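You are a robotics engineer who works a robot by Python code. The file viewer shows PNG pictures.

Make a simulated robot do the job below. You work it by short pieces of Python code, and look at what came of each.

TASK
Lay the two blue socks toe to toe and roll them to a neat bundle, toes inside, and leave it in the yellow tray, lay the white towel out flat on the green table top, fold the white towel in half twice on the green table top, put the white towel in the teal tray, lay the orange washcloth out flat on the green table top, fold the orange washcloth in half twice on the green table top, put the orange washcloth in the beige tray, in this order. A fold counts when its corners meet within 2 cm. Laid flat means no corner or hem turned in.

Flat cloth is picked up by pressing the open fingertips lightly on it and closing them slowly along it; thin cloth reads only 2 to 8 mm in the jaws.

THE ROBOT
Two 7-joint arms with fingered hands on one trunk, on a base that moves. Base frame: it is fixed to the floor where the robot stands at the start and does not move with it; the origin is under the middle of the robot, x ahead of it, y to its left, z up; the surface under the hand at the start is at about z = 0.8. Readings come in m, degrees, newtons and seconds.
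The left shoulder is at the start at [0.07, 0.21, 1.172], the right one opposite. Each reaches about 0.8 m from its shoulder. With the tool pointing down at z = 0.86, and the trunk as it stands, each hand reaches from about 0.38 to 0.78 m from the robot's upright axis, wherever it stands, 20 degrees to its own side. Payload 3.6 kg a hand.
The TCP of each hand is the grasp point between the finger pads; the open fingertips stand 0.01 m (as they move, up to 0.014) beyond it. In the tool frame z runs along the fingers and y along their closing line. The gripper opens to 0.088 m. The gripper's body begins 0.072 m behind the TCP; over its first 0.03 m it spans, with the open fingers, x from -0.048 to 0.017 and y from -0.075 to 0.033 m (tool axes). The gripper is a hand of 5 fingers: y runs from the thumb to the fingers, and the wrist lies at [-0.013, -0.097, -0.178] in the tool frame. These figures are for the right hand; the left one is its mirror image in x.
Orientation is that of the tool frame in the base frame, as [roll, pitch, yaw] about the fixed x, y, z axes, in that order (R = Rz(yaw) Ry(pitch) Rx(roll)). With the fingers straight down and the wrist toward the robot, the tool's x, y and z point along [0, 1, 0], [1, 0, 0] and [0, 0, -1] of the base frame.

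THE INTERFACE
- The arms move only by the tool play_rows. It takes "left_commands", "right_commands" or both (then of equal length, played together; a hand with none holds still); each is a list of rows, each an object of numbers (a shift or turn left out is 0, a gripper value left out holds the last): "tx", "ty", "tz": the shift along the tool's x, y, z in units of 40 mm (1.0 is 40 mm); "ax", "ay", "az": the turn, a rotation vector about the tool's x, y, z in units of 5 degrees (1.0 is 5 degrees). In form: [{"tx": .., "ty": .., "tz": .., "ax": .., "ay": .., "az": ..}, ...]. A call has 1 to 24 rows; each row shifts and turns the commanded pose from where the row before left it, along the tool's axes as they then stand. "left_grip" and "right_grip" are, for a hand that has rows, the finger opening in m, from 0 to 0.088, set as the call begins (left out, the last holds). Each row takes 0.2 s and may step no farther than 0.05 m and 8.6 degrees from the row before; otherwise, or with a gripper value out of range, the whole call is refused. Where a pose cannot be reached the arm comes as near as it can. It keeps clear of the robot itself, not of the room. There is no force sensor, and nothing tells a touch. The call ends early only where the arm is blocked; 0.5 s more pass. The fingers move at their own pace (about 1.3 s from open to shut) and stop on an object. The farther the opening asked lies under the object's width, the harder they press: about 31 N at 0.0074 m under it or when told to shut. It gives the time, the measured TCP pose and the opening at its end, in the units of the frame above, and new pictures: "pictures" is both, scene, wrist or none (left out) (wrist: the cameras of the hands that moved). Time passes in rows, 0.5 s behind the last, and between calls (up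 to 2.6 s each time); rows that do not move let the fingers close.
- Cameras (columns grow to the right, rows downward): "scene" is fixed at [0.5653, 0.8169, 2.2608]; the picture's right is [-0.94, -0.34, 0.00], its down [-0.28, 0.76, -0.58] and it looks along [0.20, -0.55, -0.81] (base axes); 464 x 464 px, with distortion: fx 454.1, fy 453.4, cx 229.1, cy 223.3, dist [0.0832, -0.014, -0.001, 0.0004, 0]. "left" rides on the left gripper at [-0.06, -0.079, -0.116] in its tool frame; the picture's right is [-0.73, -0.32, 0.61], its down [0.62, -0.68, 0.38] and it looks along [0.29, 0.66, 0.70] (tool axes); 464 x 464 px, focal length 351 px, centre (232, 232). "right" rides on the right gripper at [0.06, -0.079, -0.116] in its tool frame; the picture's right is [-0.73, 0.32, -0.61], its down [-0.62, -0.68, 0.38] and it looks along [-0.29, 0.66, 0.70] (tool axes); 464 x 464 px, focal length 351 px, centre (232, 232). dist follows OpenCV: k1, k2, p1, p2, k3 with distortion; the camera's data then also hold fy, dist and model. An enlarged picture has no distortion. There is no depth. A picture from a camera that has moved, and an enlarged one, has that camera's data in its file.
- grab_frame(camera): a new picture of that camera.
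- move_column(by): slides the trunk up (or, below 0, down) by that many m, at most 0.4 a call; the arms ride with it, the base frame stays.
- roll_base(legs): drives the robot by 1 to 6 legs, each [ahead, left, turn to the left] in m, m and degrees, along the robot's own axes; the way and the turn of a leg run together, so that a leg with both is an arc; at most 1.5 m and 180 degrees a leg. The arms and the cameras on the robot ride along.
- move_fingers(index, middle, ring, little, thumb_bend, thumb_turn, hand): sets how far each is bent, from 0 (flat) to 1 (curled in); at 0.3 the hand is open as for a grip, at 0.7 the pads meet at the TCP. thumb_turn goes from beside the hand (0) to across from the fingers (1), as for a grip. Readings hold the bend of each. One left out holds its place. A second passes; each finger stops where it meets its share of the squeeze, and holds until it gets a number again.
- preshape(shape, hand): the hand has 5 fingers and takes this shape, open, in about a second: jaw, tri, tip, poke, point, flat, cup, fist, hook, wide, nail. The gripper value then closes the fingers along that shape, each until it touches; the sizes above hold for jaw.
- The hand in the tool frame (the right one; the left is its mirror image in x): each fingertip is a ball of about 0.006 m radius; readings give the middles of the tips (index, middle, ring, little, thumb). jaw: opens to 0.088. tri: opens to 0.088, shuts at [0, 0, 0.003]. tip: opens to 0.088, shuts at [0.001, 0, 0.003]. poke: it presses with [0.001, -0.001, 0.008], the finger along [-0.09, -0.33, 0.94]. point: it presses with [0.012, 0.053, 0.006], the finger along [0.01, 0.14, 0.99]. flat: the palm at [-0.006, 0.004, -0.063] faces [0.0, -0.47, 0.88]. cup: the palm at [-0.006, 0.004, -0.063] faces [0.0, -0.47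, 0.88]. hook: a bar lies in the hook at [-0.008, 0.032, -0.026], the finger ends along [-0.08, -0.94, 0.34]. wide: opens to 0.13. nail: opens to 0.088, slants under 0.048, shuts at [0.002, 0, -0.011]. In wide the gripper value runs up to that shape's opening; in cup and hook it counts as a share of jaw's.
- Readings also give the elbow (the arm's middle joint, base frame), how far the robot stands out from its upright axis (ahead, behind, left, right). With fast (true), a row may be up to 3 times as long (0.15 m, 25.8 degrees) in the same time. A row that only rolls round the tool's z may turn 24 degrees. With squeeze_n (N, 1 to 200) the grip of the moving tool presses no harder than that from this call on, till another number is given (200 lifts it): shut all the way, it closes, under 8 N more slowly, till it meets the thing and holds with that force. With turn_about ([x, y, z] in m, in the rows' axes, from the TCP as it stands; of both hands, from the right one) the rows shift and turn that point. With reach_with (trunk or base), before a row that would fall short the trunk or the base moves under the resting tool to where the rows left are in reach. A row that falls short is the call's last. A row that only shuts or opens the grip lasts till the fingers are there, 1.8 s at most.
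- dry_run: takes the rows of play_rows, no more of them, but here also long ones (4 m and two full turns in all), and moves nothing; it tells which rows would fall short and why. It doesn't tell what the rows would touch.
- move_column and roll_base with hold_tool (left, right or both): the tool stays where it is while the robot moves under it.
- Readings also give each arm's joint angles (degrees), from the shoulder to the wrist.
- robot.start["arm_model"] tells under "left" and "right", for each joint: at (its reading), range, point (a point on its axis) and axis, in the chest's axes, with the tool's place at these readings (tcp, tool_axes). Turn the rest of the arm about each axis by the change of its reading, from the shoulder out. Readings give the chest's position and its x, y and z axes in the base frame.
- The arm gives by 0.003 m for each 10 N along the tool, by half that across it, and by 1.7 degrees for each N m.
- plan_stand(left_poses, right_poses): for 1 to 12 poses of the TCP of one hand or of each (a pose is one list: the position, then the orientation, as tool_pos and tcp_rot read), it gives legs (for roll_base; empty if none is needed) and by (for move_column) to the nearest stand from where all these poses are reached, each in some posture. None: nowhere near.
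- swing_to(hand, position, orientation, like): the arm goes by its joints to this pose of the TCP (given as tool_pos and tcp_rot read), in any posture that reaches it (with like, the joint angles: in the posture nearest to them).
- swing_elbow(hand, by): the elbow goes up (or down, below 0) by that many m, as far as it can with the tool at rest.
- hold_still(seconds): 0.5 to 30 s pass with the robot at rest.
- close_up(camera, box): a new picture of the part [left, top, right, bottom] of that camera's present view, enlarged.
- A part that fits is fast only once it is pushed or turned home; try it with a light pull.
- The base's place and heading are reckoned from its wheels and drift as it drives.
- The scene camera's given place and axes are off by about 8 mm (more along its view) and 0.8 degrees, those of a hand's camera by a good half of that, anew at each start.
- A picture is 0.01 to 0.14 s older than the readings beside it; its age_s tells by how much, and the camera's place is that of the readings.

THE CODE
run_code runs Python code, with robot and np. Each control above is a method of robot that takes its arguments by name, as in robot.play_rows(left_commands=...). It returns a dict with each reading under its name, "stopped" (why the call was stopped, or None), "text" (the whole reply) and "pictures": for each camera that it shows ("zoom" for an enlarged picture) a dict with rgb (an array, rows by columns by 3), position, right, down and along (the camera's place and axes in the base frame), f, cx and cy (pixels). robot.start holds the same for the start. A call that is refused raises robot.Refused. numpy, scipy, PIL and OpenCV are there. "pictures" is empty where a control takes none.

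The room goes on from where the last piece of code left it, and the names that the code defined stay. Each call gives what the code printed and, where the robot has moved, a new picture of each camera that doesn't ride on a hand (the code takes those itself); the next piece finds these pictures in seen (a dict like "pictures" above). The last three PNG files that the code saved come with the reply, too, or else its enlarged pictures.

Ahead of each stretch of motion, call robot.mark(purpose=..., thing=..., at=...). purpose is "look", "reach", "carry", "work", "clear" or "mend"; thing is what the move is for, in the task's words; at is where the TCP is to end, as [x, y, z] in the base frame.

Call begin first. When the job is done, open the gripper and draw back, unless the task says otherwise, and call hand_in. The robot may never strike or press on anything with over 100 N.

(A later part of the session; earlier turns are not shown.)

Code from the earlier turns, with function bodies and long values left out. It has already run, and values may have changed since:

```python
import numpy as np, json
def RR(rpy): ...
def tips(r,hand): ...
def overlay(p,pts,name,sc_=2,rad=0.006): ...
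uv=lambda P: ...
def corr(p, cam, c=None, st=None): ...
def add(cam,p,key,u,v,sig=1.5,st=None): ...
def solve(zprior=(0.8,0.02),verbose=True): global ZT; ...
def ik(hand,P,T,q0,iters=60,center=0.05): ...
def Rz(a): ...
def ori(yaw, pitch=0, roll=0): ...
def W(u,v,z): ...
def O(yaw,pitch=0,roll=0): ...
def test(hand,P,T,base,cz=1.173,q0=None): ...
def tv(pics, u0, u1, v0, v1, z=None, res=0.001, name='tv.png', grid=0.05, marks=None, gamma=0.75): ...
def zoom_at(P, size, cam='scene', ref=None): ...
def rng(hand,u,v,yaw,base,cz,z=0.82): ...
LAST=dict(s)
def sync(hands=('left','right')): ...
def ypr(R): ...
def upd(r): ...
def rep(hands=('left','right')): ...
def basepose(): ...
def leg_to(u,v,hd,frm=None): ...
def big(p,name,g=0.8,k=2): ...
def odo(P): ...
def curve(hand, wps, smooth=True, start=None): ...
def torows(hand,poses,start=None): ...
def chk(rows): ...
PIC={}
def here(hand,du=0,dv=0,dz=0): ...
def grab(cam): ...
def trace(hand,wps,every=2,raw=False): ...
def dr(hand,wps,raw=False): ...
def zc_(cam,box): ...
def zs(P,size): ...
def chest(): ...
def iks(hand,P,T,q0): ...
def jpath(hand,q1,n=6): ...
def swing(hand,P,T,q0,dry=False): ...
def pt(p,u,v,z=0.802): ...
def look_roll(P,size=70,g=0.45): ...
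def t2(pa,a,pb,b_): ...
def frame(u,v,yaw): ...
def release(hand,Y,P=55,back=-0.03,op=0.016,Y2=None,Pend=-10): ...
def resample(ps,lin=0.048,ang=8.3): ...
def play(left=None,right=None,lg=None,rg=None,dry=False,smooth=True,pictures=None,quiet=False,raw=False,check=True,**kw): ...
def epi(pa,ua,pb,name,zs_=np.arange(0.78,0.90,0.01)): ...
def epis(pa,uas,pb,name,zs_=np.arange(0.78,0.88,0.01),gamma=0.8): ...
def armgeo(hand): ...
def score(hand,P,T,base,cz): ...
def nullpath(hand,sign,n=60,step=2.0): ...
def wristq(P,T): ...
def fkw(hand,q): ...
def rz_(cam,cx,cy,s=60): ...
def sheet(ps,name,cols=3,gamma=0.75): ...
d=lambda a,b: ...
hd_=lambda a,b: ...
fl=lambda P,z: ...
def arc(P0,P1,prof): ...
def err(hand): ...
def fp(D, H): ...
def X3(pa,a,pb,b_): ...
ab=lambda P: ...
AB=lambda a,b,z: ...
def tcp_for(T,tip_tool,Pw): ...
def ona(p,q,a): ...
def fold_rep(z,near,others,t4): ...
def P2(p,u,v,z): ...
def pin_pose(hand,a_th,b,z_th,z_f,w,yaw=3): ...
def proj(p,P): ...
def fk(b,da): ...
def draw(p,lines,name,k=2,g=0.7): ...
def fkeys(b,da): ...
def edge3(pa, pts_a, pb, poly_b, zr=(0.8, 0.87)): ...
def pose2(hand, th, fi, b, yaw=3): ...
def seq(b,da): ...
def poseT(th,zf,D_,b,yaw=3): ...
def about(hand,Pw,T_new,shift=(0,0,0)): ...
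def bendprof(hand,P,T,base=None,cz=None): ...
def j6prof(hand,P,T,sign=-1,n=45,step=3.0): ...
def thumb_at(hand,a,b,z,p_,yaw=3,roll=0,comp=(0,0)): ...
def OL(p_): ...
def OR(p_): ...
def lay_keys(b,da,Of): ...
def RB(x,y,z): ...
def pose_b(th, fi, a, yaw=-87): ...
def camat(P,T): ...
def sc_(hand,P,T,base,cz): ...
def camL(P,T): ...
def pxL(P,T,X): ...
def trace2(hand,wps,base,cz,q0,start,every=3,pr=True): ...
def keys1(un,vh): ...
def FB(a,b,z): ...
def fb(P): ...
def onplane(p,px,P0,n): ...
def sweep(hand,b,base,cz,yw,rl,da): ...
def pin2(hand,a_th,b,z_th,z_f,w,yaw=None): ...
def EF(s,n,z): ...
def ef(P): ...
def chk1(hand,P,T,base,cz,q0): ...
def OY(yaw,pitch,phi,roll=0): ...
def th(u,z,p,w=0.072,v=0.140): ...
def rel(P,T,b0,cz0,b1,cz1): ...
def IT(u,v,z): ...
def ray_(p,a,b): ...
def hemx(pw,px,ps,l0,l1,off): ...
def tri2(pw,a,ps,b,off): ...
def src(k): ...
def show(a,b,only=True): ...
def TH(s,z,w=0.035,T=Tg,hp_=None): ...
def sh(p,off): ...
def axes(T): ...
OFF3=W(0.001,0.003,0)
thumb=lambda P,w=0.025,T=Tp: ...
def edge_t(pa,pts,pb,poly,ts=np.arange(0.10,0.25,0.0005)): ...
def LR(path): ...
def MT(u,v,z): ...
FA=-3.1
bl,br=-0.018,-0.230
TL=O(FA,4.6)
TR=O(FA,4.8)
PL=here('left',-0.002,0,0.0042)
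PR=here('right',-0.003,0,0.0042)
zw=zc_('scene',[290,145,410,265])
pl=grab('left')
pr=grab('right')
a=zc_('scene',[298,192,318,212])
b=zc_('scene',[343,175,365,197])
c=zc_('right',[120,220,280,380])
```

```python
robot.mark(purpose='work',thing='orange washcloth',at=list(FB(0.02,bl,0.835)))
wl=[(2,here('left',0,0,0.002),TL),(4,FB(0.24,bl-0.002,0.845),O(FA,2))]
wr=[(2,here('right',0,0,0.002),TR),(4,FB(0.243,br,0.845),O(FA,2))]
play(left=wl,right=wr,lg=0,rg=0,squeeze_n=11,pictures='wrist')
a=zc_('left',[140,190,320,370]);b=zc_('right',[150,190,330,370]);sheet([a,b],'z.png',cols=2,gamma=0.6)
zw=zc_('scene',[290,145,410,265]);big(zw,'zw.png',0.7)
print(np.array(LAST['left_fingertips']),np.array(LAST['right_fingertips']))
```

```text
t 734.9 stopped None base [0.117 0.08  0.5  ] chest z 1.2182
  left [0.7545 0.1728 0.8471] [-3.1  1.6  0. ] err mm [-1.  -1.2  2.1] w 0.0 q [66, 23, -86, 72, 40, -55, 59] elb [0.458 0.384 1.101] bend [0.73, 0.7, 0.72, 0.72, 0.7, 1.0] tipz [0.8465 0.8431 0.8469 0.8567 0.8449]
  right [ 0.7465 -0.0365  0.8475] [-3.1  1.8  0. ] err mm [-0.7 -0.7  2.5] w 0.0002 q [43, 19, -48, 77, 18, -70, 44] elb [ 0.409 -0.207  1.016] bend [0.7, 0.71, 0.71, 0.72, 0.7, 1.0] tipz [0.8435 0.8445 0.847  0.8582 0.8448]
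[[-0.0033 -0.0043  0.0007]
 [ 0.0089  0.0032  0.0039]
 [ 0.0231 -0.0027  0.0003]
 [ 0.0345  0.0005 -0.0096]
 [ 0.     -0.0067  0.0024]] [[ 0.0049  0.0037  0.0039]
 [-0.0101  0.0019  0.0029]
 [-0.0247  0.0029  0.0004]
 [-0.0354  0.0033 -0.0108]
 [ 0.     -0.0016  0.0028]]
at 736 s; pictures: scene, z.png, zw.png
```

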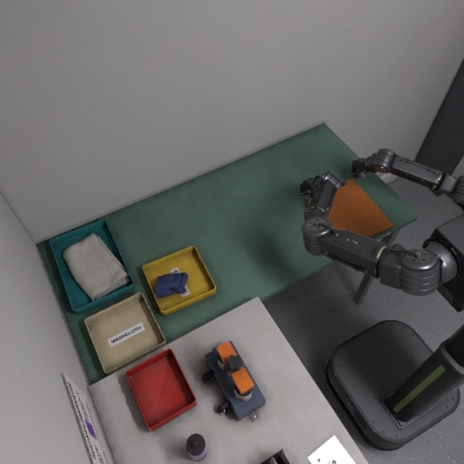

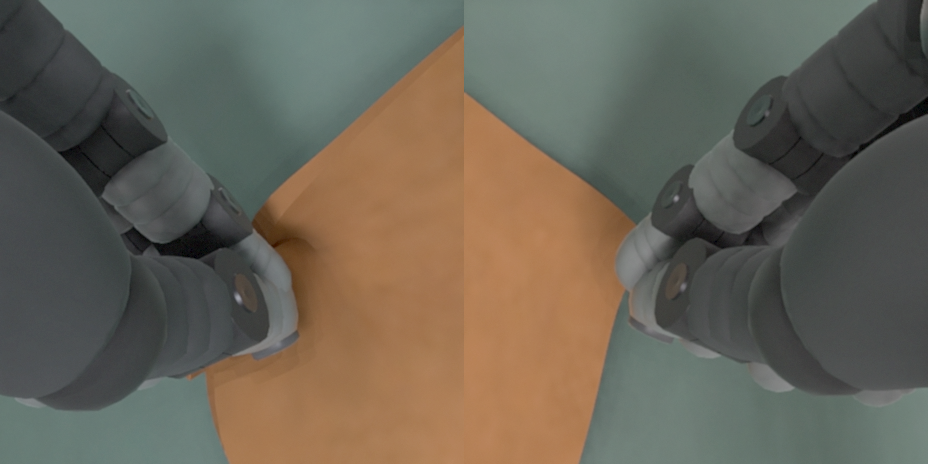

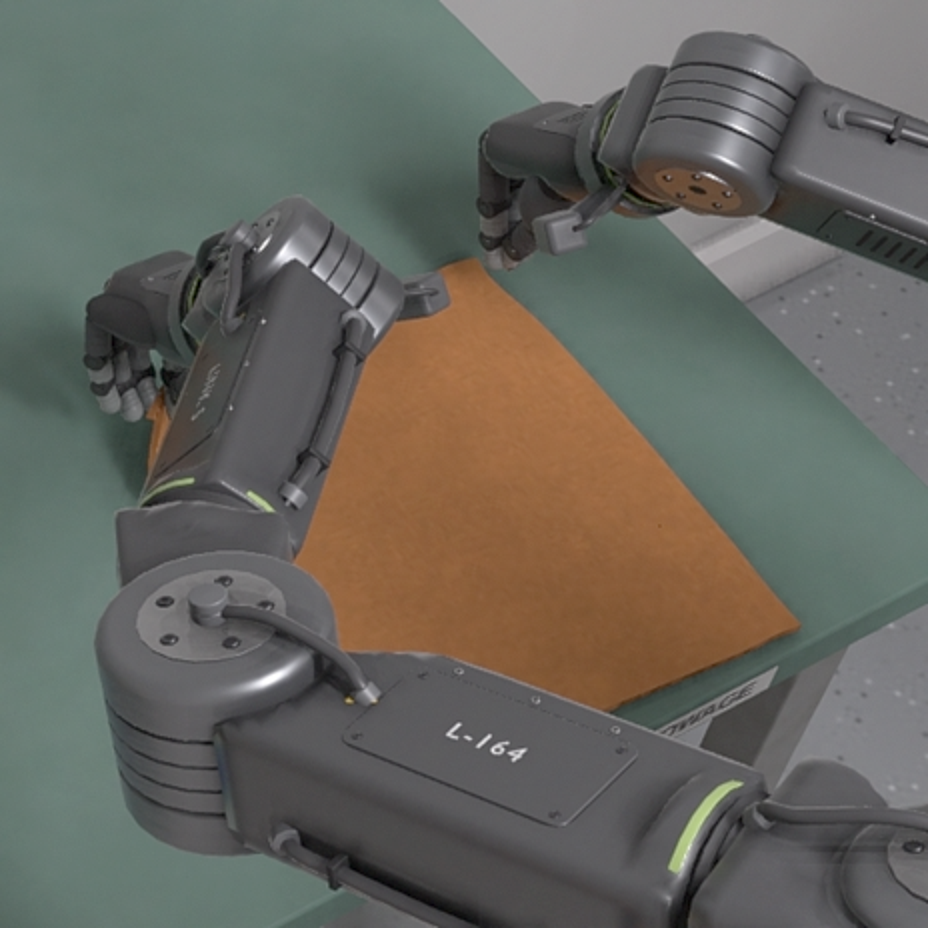

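```python
print([fb(P2(b,(x-464)*2,y*2,0.8035)) for x,y in [(466,93),(530,145),(590,185),(630,220),(620,300),(600,380),(580,462)]])
zs_=sh(zw,OFF3);print(fb(P2(zs_,476,258,0.8035)),fb(P2(zs_,800,628,0.8035)))
```

```text
[array([ 0.278 , -0.1899,  0.8035]), array([ 0.2777, -0.2073,  0.8035]), array([ 0.2791, -0.2235,  0.8035]), array([ 0.2784, -0.2356,  0.8035]), array([ 0.2608, -0.2415,  0.8035]), array([ 0.2435, -0.2448,  0.8035]), array([ 0.2277, -0.248 ,  0.8035])]
[ 0.2749 -0.2443  0.8035] [-6.000e-04 -2.486e-01  8.035e-01]
at 736 s; pictures: none, as the robot has not moved
```

```python
br=-0.219
TR=O(FA+4,2.3);half=0.04/2+0.0062
PR=tcp_for(TR,[0,-half,0.003],FB(0.2355,br,0.8062))
robot.mark(purpose='mend',thing='orange washcloth',at=list(PR))
play(right=[(4,PR+W(0,0,0.016),TR),(3,PR,TR)],rg=0.04)
print([fb(t).tolist() for t in tips(LAST,'right')])
a=zc_('right',[150,190,330,370])
play(right=[(3,PR+W(-0.006,0,0),TR)],rg=0.016,squeeze_n=10)
print([fb(t).tolist() for t in tips(LAST,'right')])
b=zc_('right',[150,190,330,370]);c=zc_('scene',[338,168,366,196]);sheet([a,b,c],'z.png',cols=3,gamma=0.6)
```

```text
t 737.5 stopped None base [0.117 0.08  0.5  ] chest z 1.2183
  right [ 0.7682 -0.0249  0.8112] [0.9 2.2 0. ] err mm [ 1.6 -0.9  3.1] w 0.038 q [45, 14, -49, 63, 20, -60, 38] elb [ 0.421 -0.181  1.022] bend [0.52, 0.52, 0.51, 0.52, 0.52, 1.0] tipz [0.8056 0.8069 0.8101 0.8198 0.8093]
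[[0.2886, -0.2106, 0.8056], [0.2901, -0.2248, 0.8069], [0.2921, -0.2388, 0.8101], [0.2935, -0.2518, 0.8198], [0.2365, -0.2202, 0.8093]]
t 738.7 stopped None base [0.117 0.08  0.5  ] chest z 1.2182
  right [ 0.7621 -0.0238  0.8096] [ 0.8  2.4 -0.1] err mm [1.5 0.2 1.5] w 0.0182 q [44, 15, -49, 65, 19, -61, 39] elb [ 0.417 -0.184  1.015] bend [0.66, 0.63, 0.64, 0.64, 0.64, 1.0] tipz [0.8067 0.8075 0.8091 0.8198 0.8104]
[[0.2688, -0.212, 0.8067], [0.2716, -0.2258, 0.8075], [0.2707, -0.239, 0.8091], [0.2744, -0.2525, 0.8198], [0.2522, -0.2164, 0.8104]]
at 739 s; pictures: scene, z.png
```

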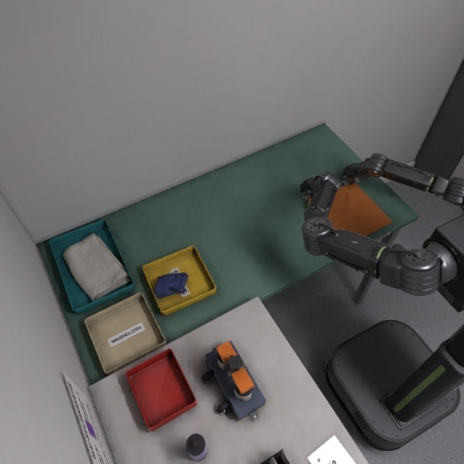

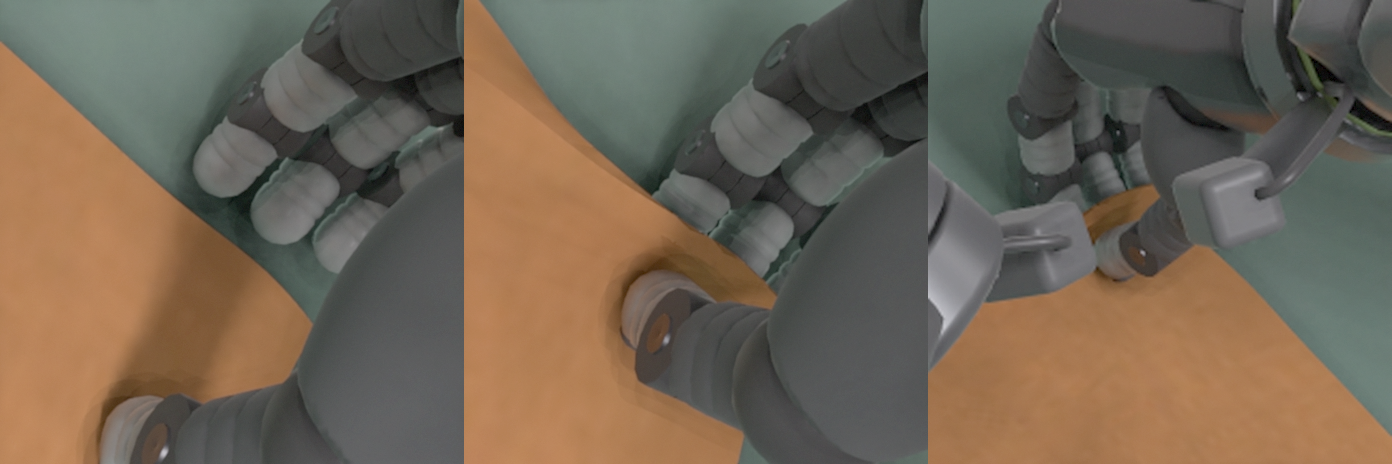

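```python
play(right=[(4,here('right',-0.011,0.0005,0),TR)])
print([fb(t).tolist() for t in tips(LAST,'right')])
a=zc_('right',[150,190,330,370]);c0=zc_('scene',[340,170,368,198])
play(right=[(3,here('right',-0.001,0,0.0015),TR)],rg=0.0,squeeze_n=11)
print([fb(t).tolist() for t in tips(LAST,'right')])
b=zc_('right',[150,190,330,370]);c=zc_('scene',[340,170,368,198]);sheet([a,c0,b,c],'z.png',cols=2,gamma=0.6)
```

```text
t 740.0 stopped None base [0.117 0.08  0.5  ] chest z 1.2182
  right [ 0.7523 -0.0232  0.8106] [0.8 2.3 0. ] err mm [2.7 0.3 2.5] w 0.014 q [43, 16, -49, 69, 19, -63, 40] elb [ 0.411 -0.195  1.009] bend [0.65, 0.64, 0.68, 0.69, 0.65, 1.0] tipz [0.8073 0.8073 0.81   0.8202 0.81  ]
[[0.2583, -0.2113, 0.8073], [0.261, -0.2257, 0.8073], [0.2567, -0.2394, 0.81], [0.2596, -0.2525, 0.8202], [0.2389, -0.218, 0.81]]
t 741.4 stopped None base [0.117 0.08  0.5  ] chest z 1.2182
  right [ 0.7485 -0.0233  0.8122] [ 0.8  2.3 -0.1] err mm [-0.1  0.2  2.6] w 0.0068 q [43, 16, -49, 70, 18, -63, 40] elb [ 0.407 -0.192  1.011] bend [0.67, 0.67, 0.7, 0.7, 0.68, 1.0] tipz [0.8085 0.8086 0.8112 0.822  0.8112]
[[0.2536, -0.2119, 0.8085], [0.2545, -0.2264, 0.8086], [0.2508, -0.2399, 0.8112], [0.2535, -0.2535, 0.822], [0.2388, -0.2167, 0.8112]]
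at 741 s; pictures: scene, z.png
```

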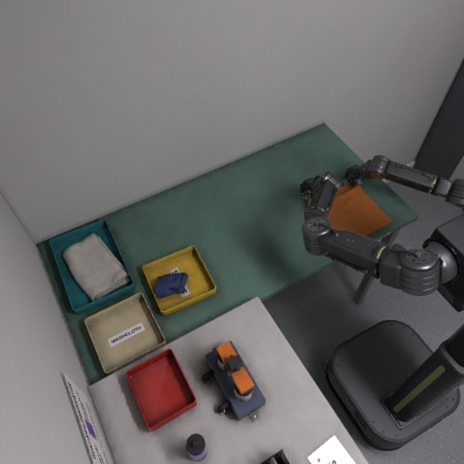

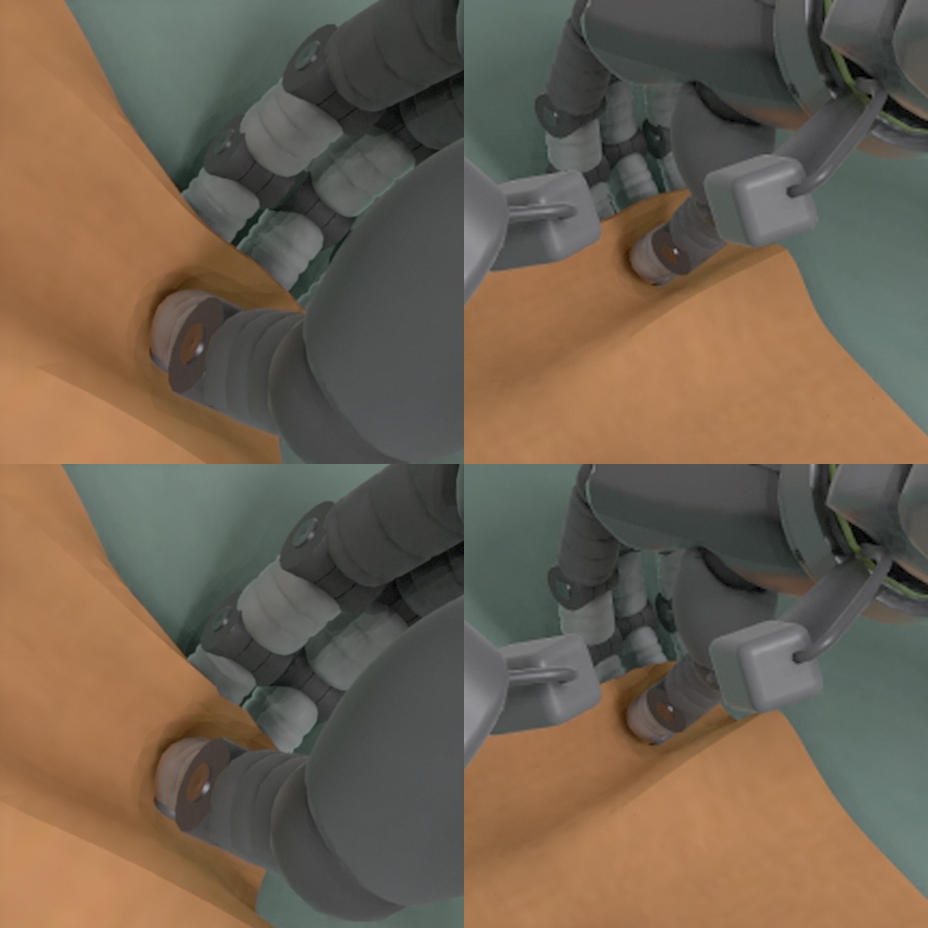

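```python
bl,br=-0.019,-0.231
wl=[(2,FB(0.237,bl,0.848),O(FA,1)),(3,FB(0.222,bl,0.872),O(FA,-3)),(4,FB(0.175,bl,0.91),O(FA,-14)),(4,FB(0.118,bl+0.002,0.919),O(FA-2,-27,-1)),(4,FB(0.062,bl+0.003,0.893),O(FA-3,-39,-2))]
wr=[(2,FB(0.243,-0.222,0.828),O(FA+3,1)),(3,FB(0.224,br+0.002,0.87),O(FA+1,-3)),(4,FB(0.177,br+0.001,0.91),O(FA+1,-14)),(4,FB(0.12,br+0.002,0.919),O(FA+2,-27,1)),(4,FB(0.065,br+0.003,0.893),O(FA+3,-39,2))]
trace('left',wl,6);trace('right',wr,6)
robot.mark(purpose='work',thing='orange washcloth',at=list(FB(0.015,bl,0.835)))
play(left=wl[:2],right=wr[:2],pictures='wrist')
a=zc_('left',[140,190,320,370]);b=zc_('right',[150,190,330,370]);sheet([a,b],'z.png',cols=2,gamma=0.6)
```

```text
6 [ 67.  31. -88.  89.  30. -60.  71.] 0.0 0.0 elb [0.446 0.426 1.109] wr [0.615 0.195 1.049]
12 [ 58.  43. -89. 118.  -1. -70.  88.] 0.0 0.0 elb [0.397 0.483 1.09 ] wr [0.49  0.209 1.042]
6 [ 53.  32. -69.  93.  21. -69.  64.] 0.0 0.0 elb [ 0.417 -0.267  1.06 ] wr [ 0.604 -0.042  1.049]
12 [ 52.  43. -83. 121.  -4. -78.  87.] 0.0 0.0 elb [ 0.387 -0.316  1.072] wr [ 0.478 -0.04   1.042]
t 743.0 stopped None base [0.117 0.08  0.5  ] chest z 1.2185
  left [0.738  0.1757 0.8715] [-3.4 -3.2  0.1] err mm [ 0.4 -0.3 -0.5] w 0.0 q [66, 29, -87, 84, 33, -59, 67] elb [0.447 0.414 1.108] bend [0.73, 0.7, 0.72, 0.72, 0.7, 1.0] tipz [0.8706 0.8678 0.8711 0.8812 0.8687]
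  right [ 0.7299 -0.0345  0.8712] [-2.2 -3.4  0. ] err mm [ 1.6 -0.8  1.2] w 0.0062 q [40, 23, -48, 88, 14, -72, 48] elb [ 0.394 -0.23   1.01 ] bend [0.67, 0.68, 0.7, 0.71, 0.68, 1.0] tipz [0.869  0.8685 0.8703 0.8811 0.8697]
at 743 s; pictures: scene, z.png
```

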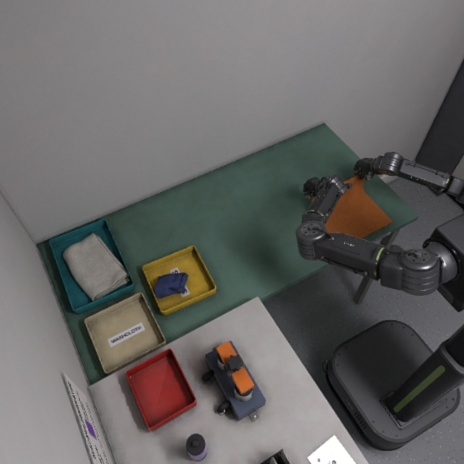

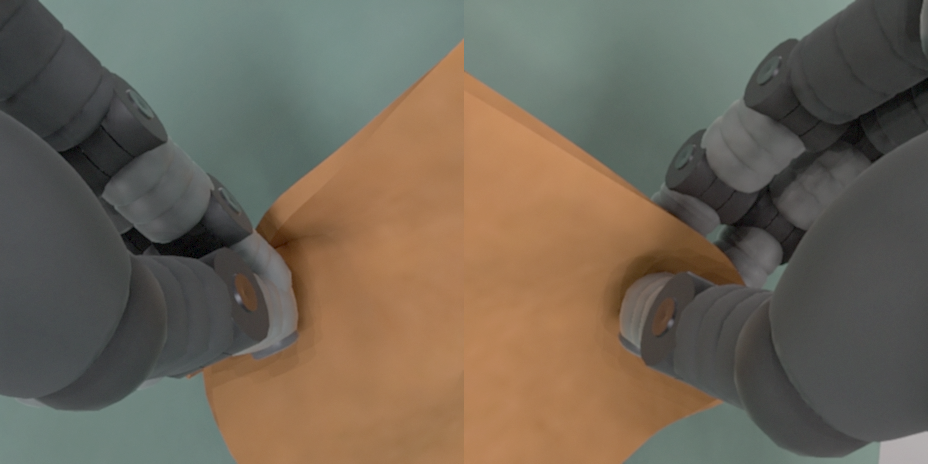

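```python
import time
rep()
for w in wl: print('L',w[0],np.round(fb(w[1]),3))
for w in wr: print('R',w[0],np.round(fb(w[1]),3))
import inspect
pl=grab('left');pr=grab('right');ps=zc_('scene',[290,145,410,265])
big(pl,'l.png');big(pr,'r.png');big(ps,'s.png')
```

```text
t 743.0 stopped None base [0.117 0.08  0.5  ] chest z 1.2185
  left [0.738  0.1757 0.8715] [-3.4 -3.2  0.1] err mm [ 0.4 -0.3 -0.5] w 0.0 q [66, 29, -87, 84, 33, -59, 67] elb [0.447 0.414 1.108] bend [0.73, 0.7, 0.72, 0.72, 0.7, 1.0] tipz [0.8706 0.8678 0.8711 0.8812 0.8687]
  right [ 0.7299 -0.0345  0.8712] [-2.2 -3.4  0. ] err mm [ 1.6 -0.8  1.2] w 0.0062 q [40, 23, -48, 88, 14, -72, 48] elb [ 0.394 -0.23   1.01 ] bend [0.67, 0.68, 0.7, 0.71, 0.68, 1.0] tipz [0.869  0.8685 0.8703 0.8811 0.8697]
L 2 [ 0.237 -0.019  0.848]
L 3 [ 0.222 -0.019  0.872]
L 4 [ 0.175 -0.019  0.91 ]
L 4 [ 0.118 -0.017  0.919]
L 4 [ 0.062 -0.016  0.893]
R 2 [ 0.243 -0.222  0.828]
R 3 [ 0.224 -0.229  0.87 ]
R 4 [ 0.177 -0.23   0.91 ]
R 4 [ 0.12  -0.229  0.919]
R 4 [ 0.065 -0.228  0.893]
at 745 s; pictures: l.png, r.png, s.png
```

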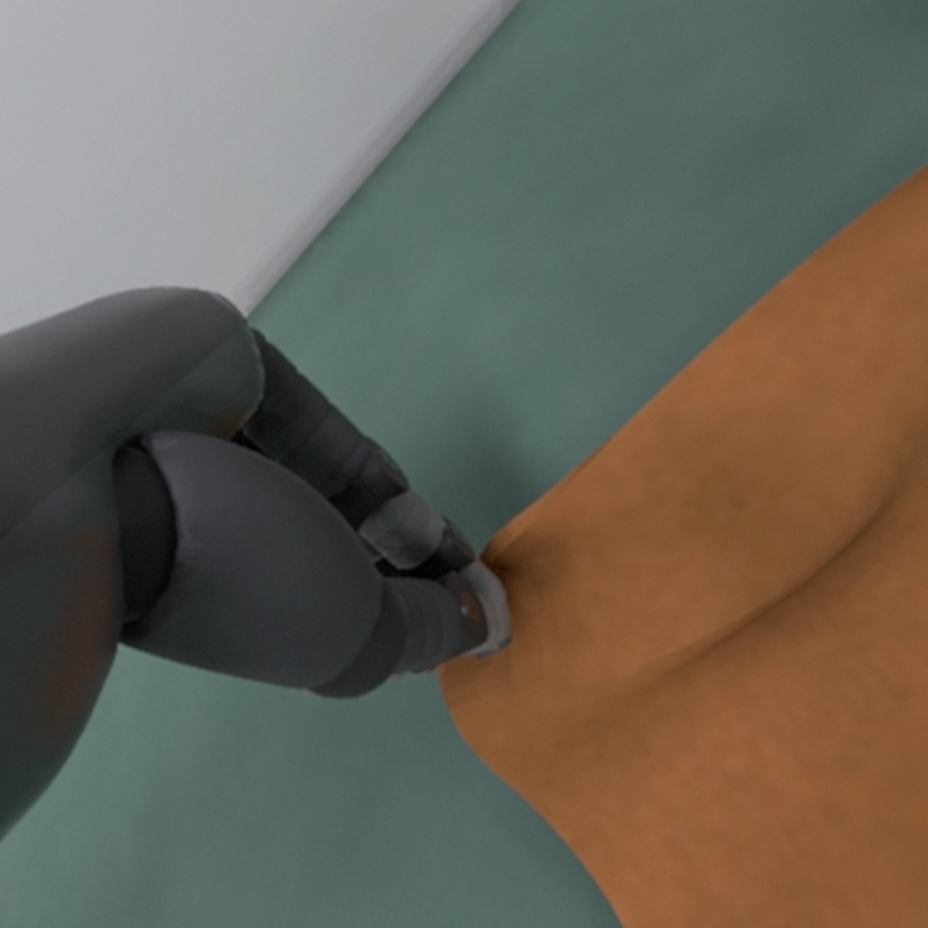

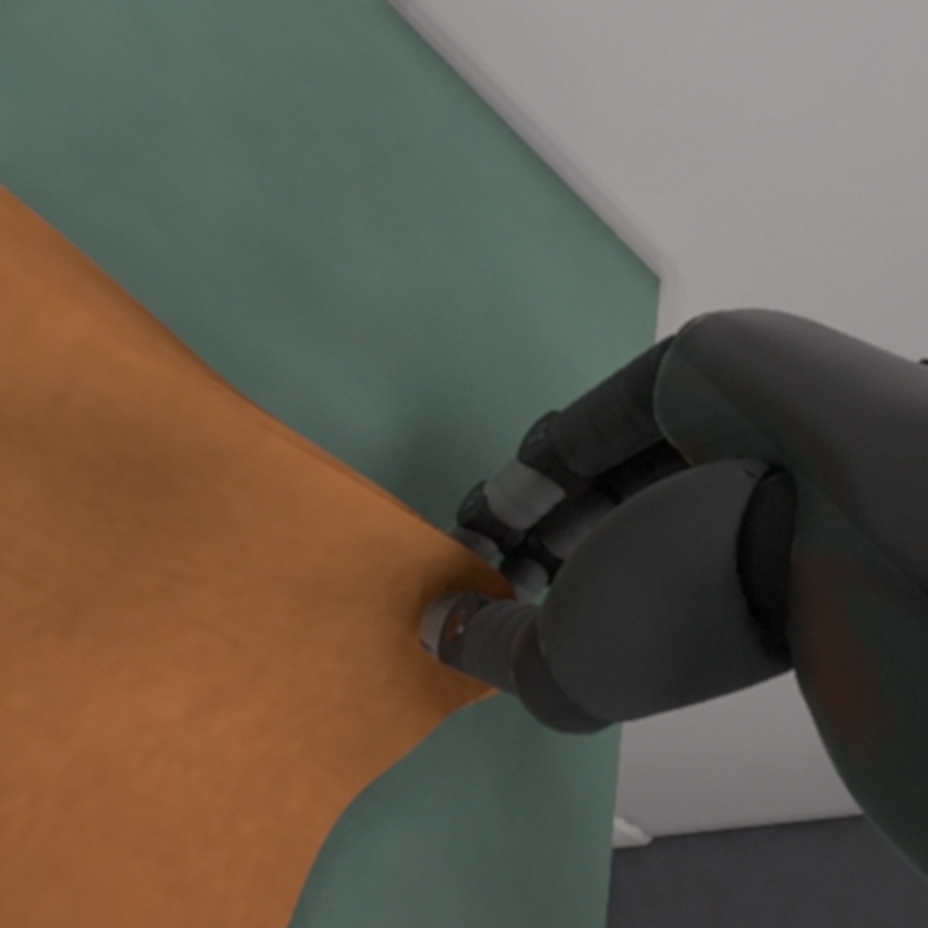

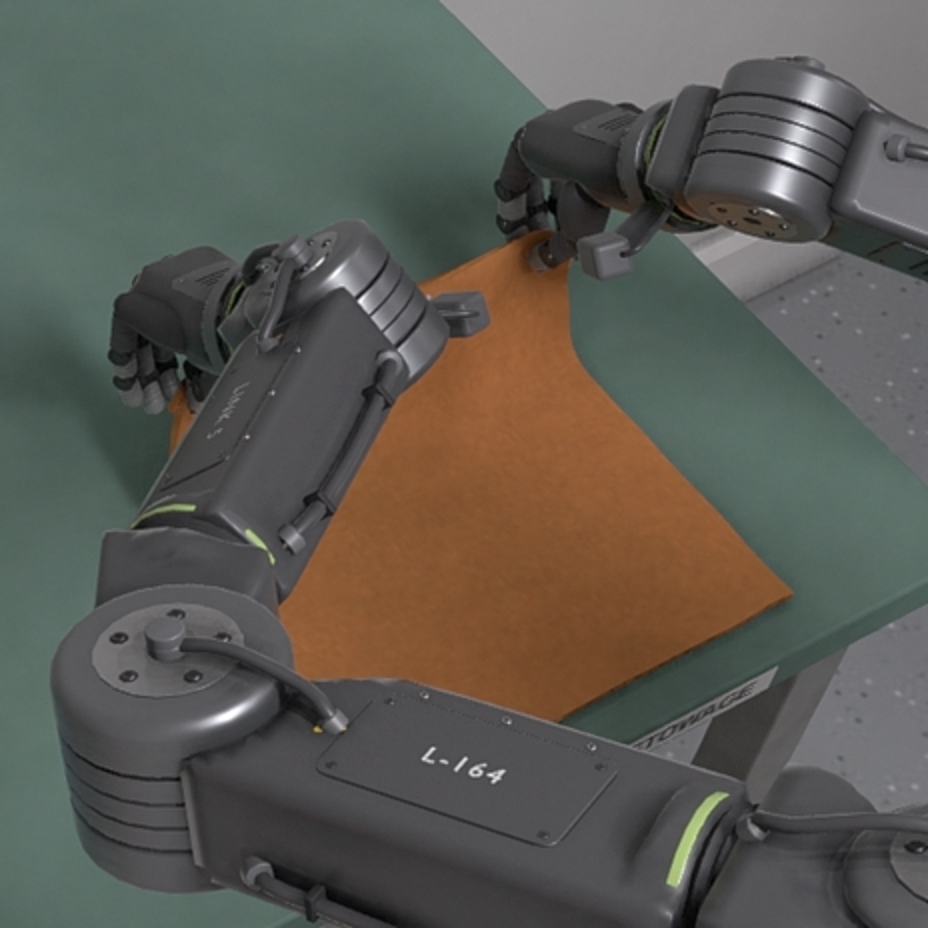

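```python
robot.mark(purpose='work',thing='orange washcloth: first fold',at=list(map(float,wl[-1][1])))
r=play(left=wl[2:],right=wr[2:],pictures='wrist')
ps=zc_('scene',[290,145,410,265])
big(PIC['left'],'l.png');big(PIC['right'],'r.png');big(ps,'s.png')
```

```text
t 747.6 stopped None base [0.117 0.08  0.5  ] chest z 1.2179
  left [0.5782 0.1885 0.8928] [ -6.4 -39.   -1.9] err mm [ 0.2  0.8 -0.2] w 0.0 q [40, 48, -91, 125, -38, -73, 98] elb [0.333 0.498 1.044] bend [0.72, 0.7, 0.72, 0.72, 0.7, 1.0] tipz [0.8897 0.8913 0.8901 0.8994 0.8867]
  right [ 0.5705 -0.024   0.8939] [  0.1 -39.1   2. ] err mm [0.9 0.2 0.9] w 0.0064 q [9, 38, -58, 126, -46, -67, 80] elb [ 0.245 -0.298  0.966] bend [0.67, 0.69, 0.71, 0.71, 0.68, 1.0] tipz [0.8981 0.8958 0.8943 0.9038 0.8914]
at 748 s; pictures: scene, l.png, r.png, s.png
```

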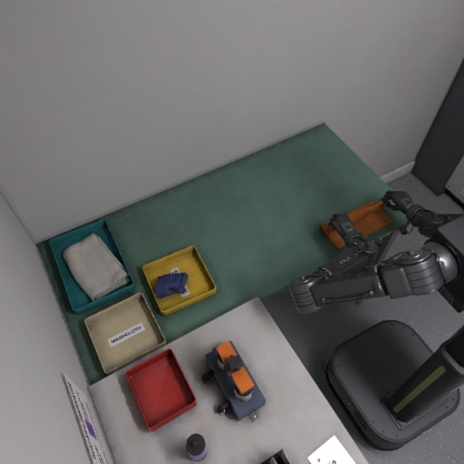

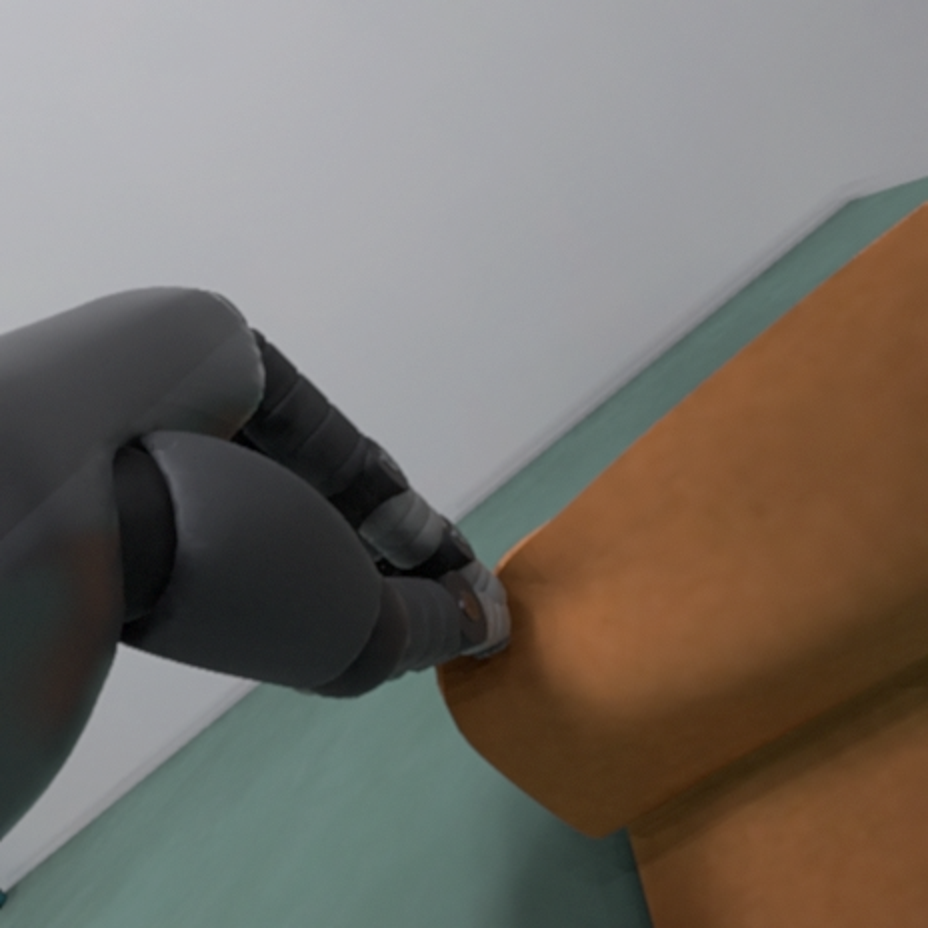

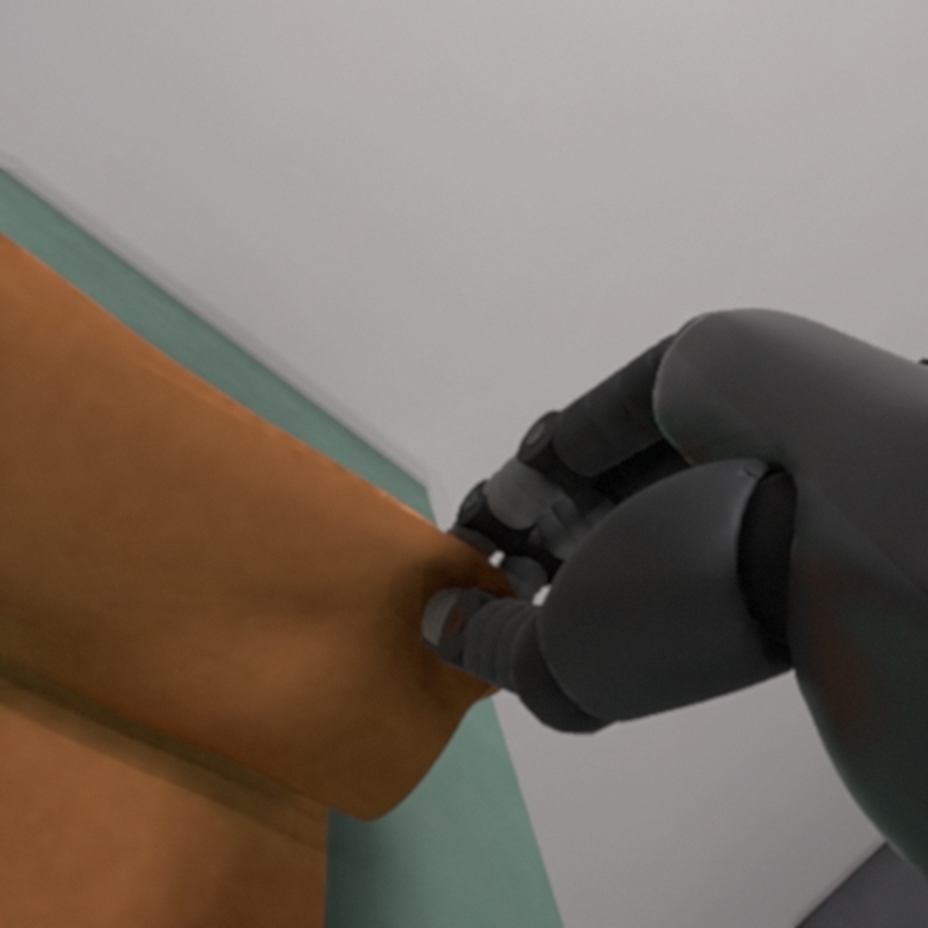

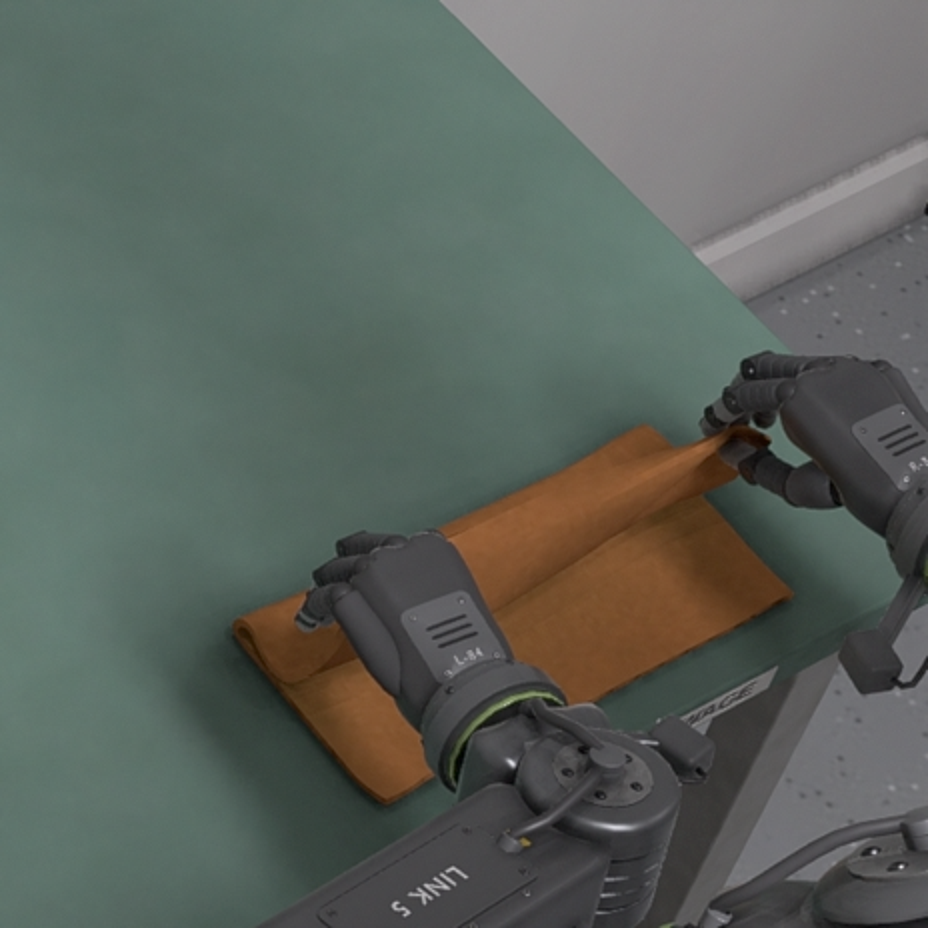

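```python
print(ps['rgb'].shape)
z1=zc_('scene',[375,190,405,228]);big(z1,'a.png',0.8)
z2=zc_('scene',[315,215,360,255]);big(z2,'b.png',0.8)
```

```text
(464, 464, 3)
at 748 s; pictures: a.png, b.png
```

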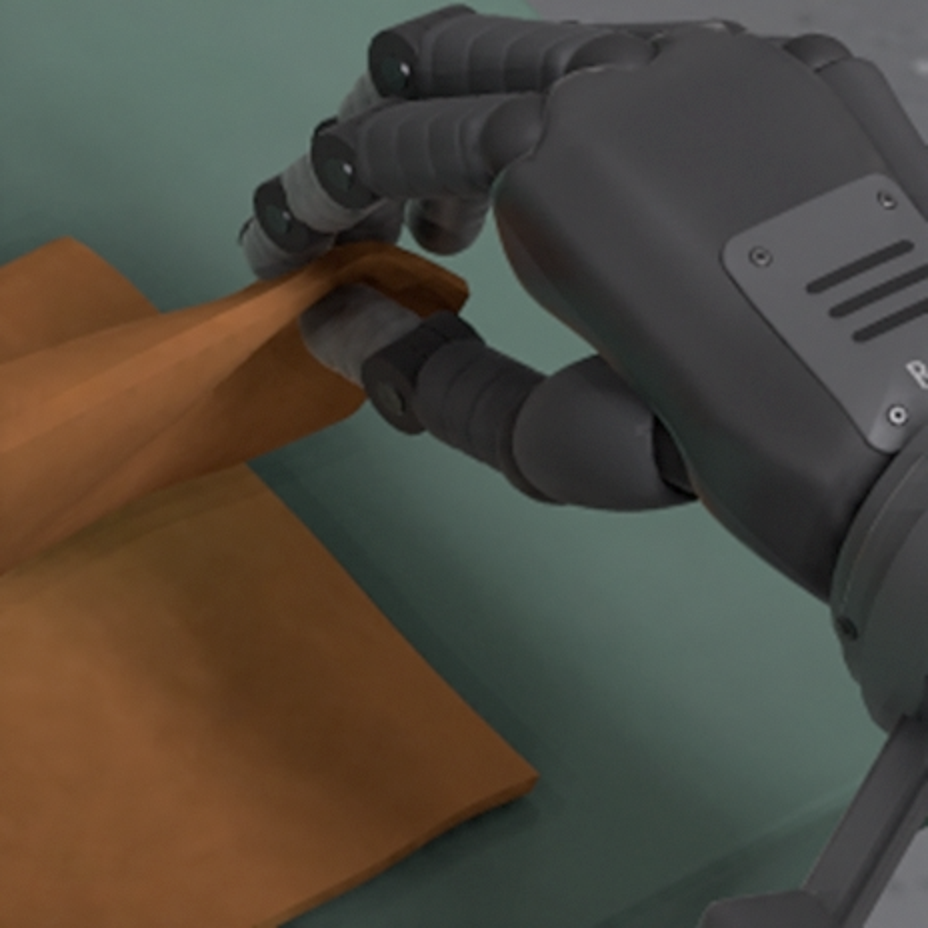

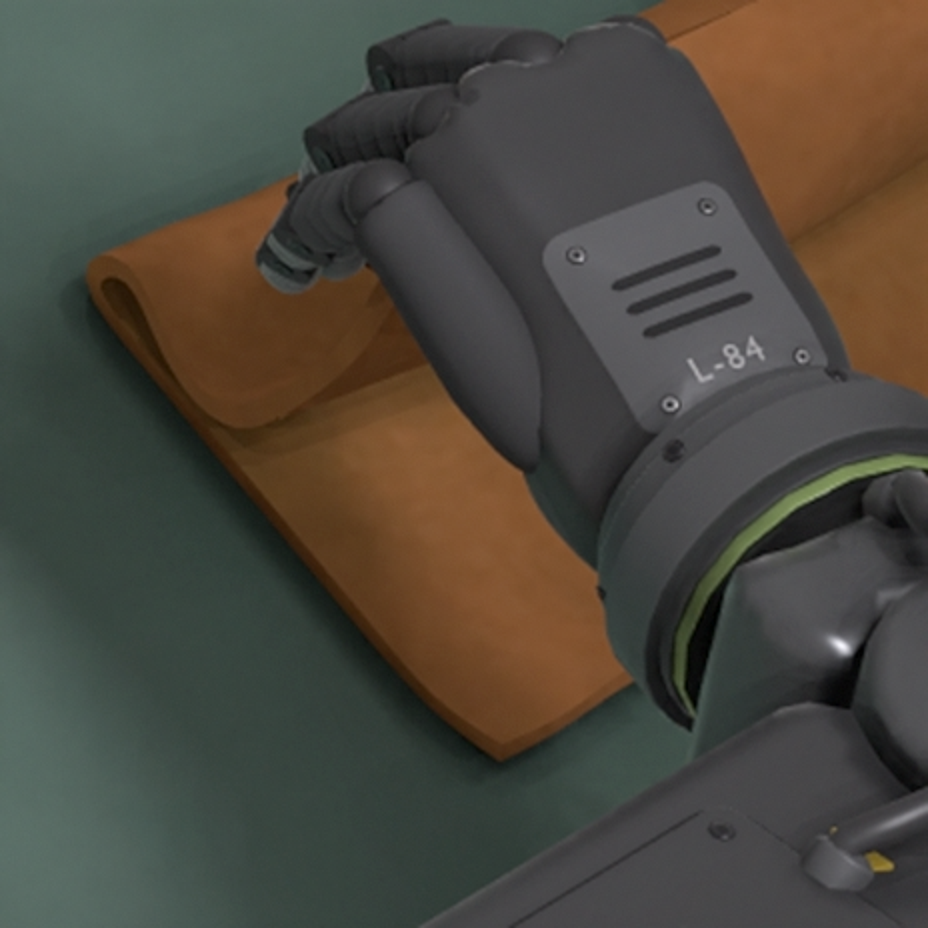

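```python
s1=sh(z1,OFF3);s2=sh(z2,OFF3)
print('NR',fb(P2(s1,539,775,0.8035)),'NL',fb(P2(s2,502,748,0.8035)))
print('loop L',fb(P2(s2,90,270,0.81)),'loop R',fb(P2(s1,70,238,0.816)))
print('side L',fb(P2(s2,250,490,0.8035)),'side R',fb(P2(s1,246,463,0.8035)))
for z in(0.885,0.89,0.895): print('held R corner',z,fb(P2(s1,468,295,z)))
tr=tips(LAST,'right');tl=tips(LAST,'left')
print([fb(t) for t in tr]);print([fb(t) for t in tl])
draw(s1,[([t],'red') for t in tr],'a.png')
draw(s2,[([t],'red') for t in tl],'b.png')
print('side R cam',fb(P2(PIC['right'],328,812,0.8035)),fb(P2(PIC['right'],325,925,0.8035)))
print('side L cam',fb(P2(PIC['left'],628,832,0.8035)),fb(P2(PIC['left'],652,925,0.8035)))
```

```text
NR [ 0.0181 -0.2593  0.8035] NL [ 0.0051 -0.0052  0.8035]
loop L [0.1235 0.0077 0.81  ] loop R [ 0.1333 -0.2492  0.816 ]
side L [0.0722 0.0047 0.8035] side R [ 0.0893 -0.2556  0.8035]
held R corner 0.885 [ 0.0598 -0.2494  0.885 ]
held R corner 0.89 [ 0.0572 -0.2457  0.89  ]
held R corner 0.895 [ 0.0546 -0.242   0.895 ]
[array([ 0.0751, -0.2225,  0.8981]), array([ 0.0749, -0.2363,  0.8958]), array([ 0.0704, -0.2501,  0.8943]), array([ 0.0663, -0.2626,  0.9038]), array([ 0.0634, -0.2271,  0.8914])]
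[array([ 0.0591, -0.0184,  0.8897]), array([ 0.0683, -0.0068,  0.8913]), array([0.0616, 0.0079, 0.8901]), array([0.0585, 0.0198, 0.8994]), array([ 0.0584, -0.0152,  0.8867])]
side R cam [ 0.1112 -0.2558  0.8035] [ 0.0748 -0.2592  0.8035]
side L cam [0.089  0.0047 0.8035] [0.0598 0.0029 0.8035]
at 748 s; pictures: a.png, b.png
```

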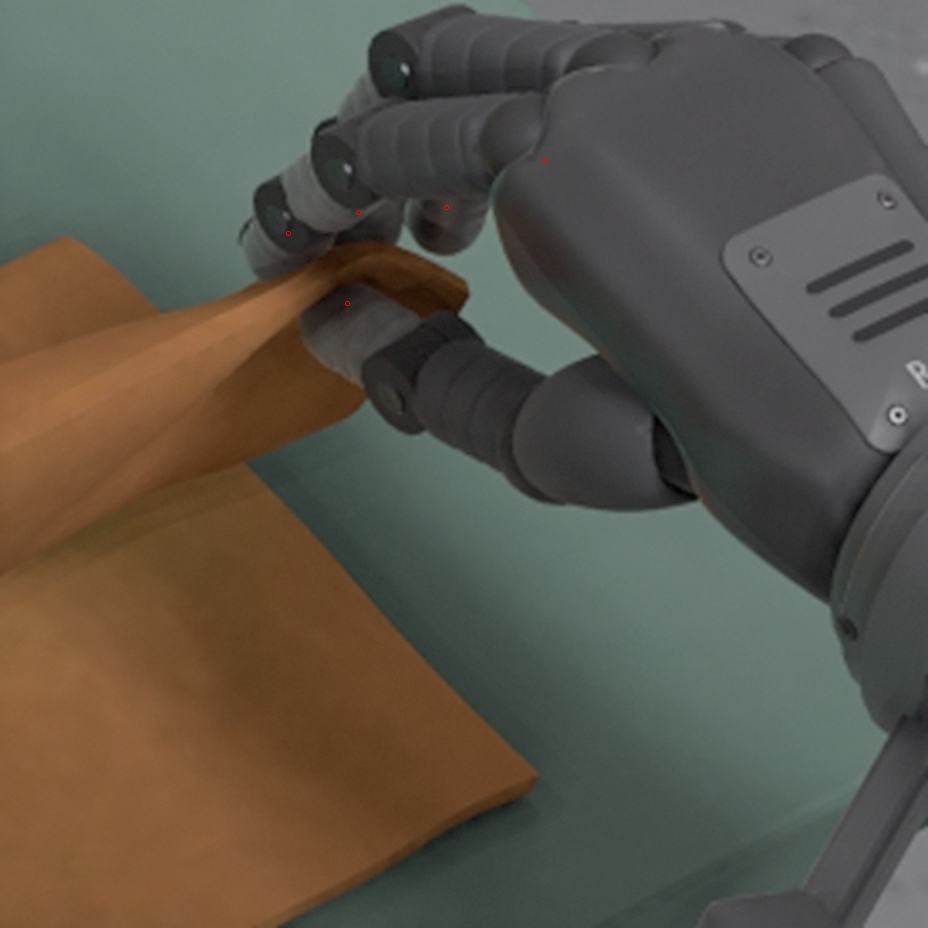

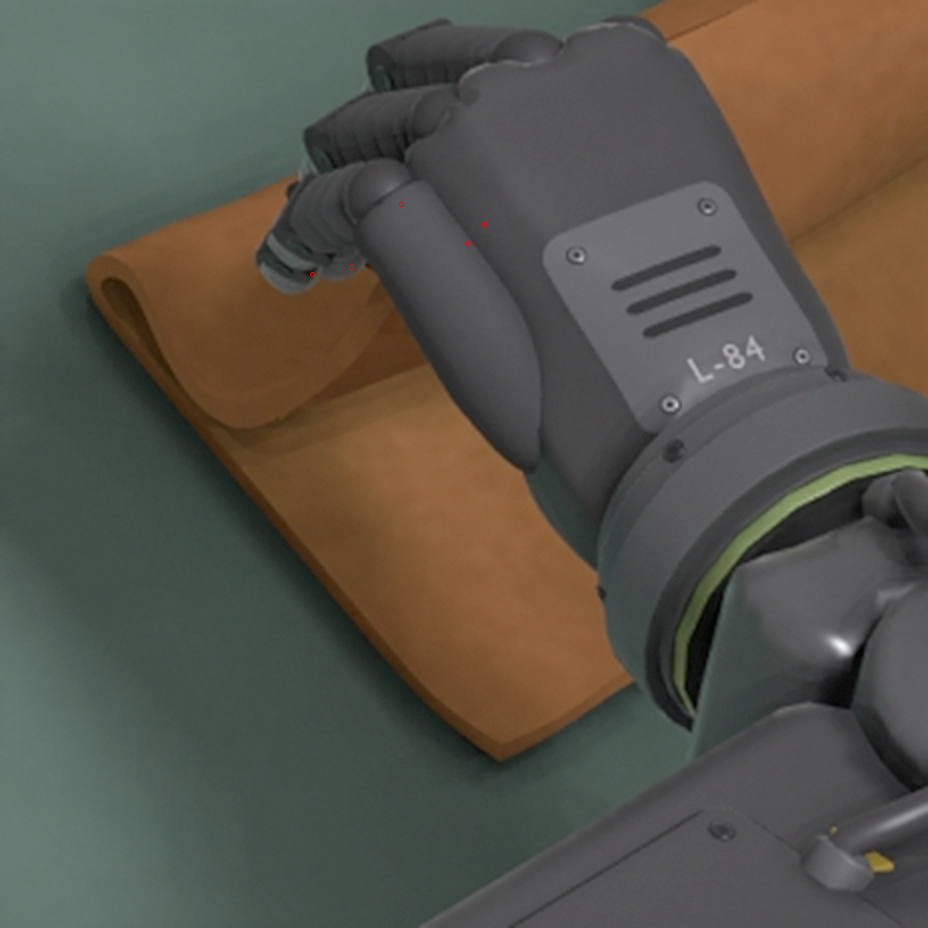

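```python
nb=(FB(0,1,0)-FB(0,0,0))
pts=[(502,752),(425,692),(330,590),(200,432),(115,322),(95,285),(108,262),(132,280),(152,320),(175,370),(210,412),(245,423),(290,405),(335,372),(370,328),(385,300)]
for b0 in (0.003,0.007):
    Q=[fb(onplane(s2,p,FB(0,b0,0.8),nb)) for p in pts];print(b0);print(np.array(Q)[:,[0,2]].T)
pl=PIC['left'];pr=PIC['right']
ptsl=[(438,672),(450,712),(475,755),(530,798),(590,835)]
for b0 in (0.003,0.007):
    print('Lcam',[fb(onplane(pl,p,FB(0,b0,0.8),nb)) for p in ptsl])
ptsr=[(495,692),(466,712),(445,755),(410,797),(372,820)]
for b0 in (-0.25,-0.255):
    print('Rcam',[fb(onplane(pr,p,FB(0,b0,0.8),nb)) for p in ptsr])
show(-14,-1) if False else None
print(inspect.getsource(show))
```

```text
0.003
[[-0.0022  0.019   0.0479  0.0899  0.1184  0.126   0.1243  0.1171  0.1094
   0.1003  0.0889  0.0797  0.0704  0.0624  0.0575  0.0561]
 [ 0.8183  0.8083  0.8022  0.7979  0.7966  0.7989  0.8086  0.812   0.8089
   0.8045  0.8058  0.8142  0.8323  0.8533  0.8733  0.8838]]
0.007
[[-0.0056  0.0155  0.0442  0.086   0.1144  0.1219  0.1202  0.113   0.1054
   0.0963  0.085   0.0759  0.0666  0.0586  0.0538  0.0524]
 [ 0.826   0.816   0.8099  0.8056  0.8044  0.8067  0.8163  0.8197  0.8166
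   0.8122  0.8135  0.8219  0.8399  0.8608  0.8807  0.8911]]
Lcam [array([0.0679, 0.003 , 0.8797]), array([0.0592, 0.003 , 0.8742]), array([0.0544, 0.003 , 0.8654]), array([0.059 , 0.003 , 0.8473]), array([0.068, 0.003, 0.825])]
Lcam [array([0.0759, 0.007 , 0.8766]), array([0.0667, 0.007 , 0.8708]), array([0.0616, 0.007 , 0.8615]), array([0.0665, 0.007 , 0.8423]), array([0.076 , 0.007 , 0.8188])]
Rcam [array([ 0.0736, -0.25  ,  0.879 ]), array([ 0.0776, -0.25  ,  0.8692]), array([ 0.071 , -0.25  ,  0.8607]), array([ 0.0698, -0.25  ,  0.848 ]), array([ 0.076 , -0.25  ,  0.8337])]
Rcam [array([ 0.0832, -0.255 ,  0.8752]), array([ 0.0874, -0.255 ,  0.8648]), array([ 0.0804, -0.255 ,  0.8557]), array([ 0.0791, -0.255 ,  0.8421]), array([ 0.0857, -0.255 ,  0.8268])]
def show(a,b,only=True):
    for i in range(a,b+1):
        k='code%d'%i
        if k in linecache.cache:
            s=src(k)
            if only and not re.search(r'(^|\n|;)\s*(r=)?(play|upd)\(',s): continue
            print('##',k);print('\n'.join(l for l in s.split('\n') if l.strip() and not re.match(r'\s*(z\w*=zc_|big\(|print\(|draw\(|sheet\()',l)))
at 748 s; pictures: none, as the robot has not moved
```

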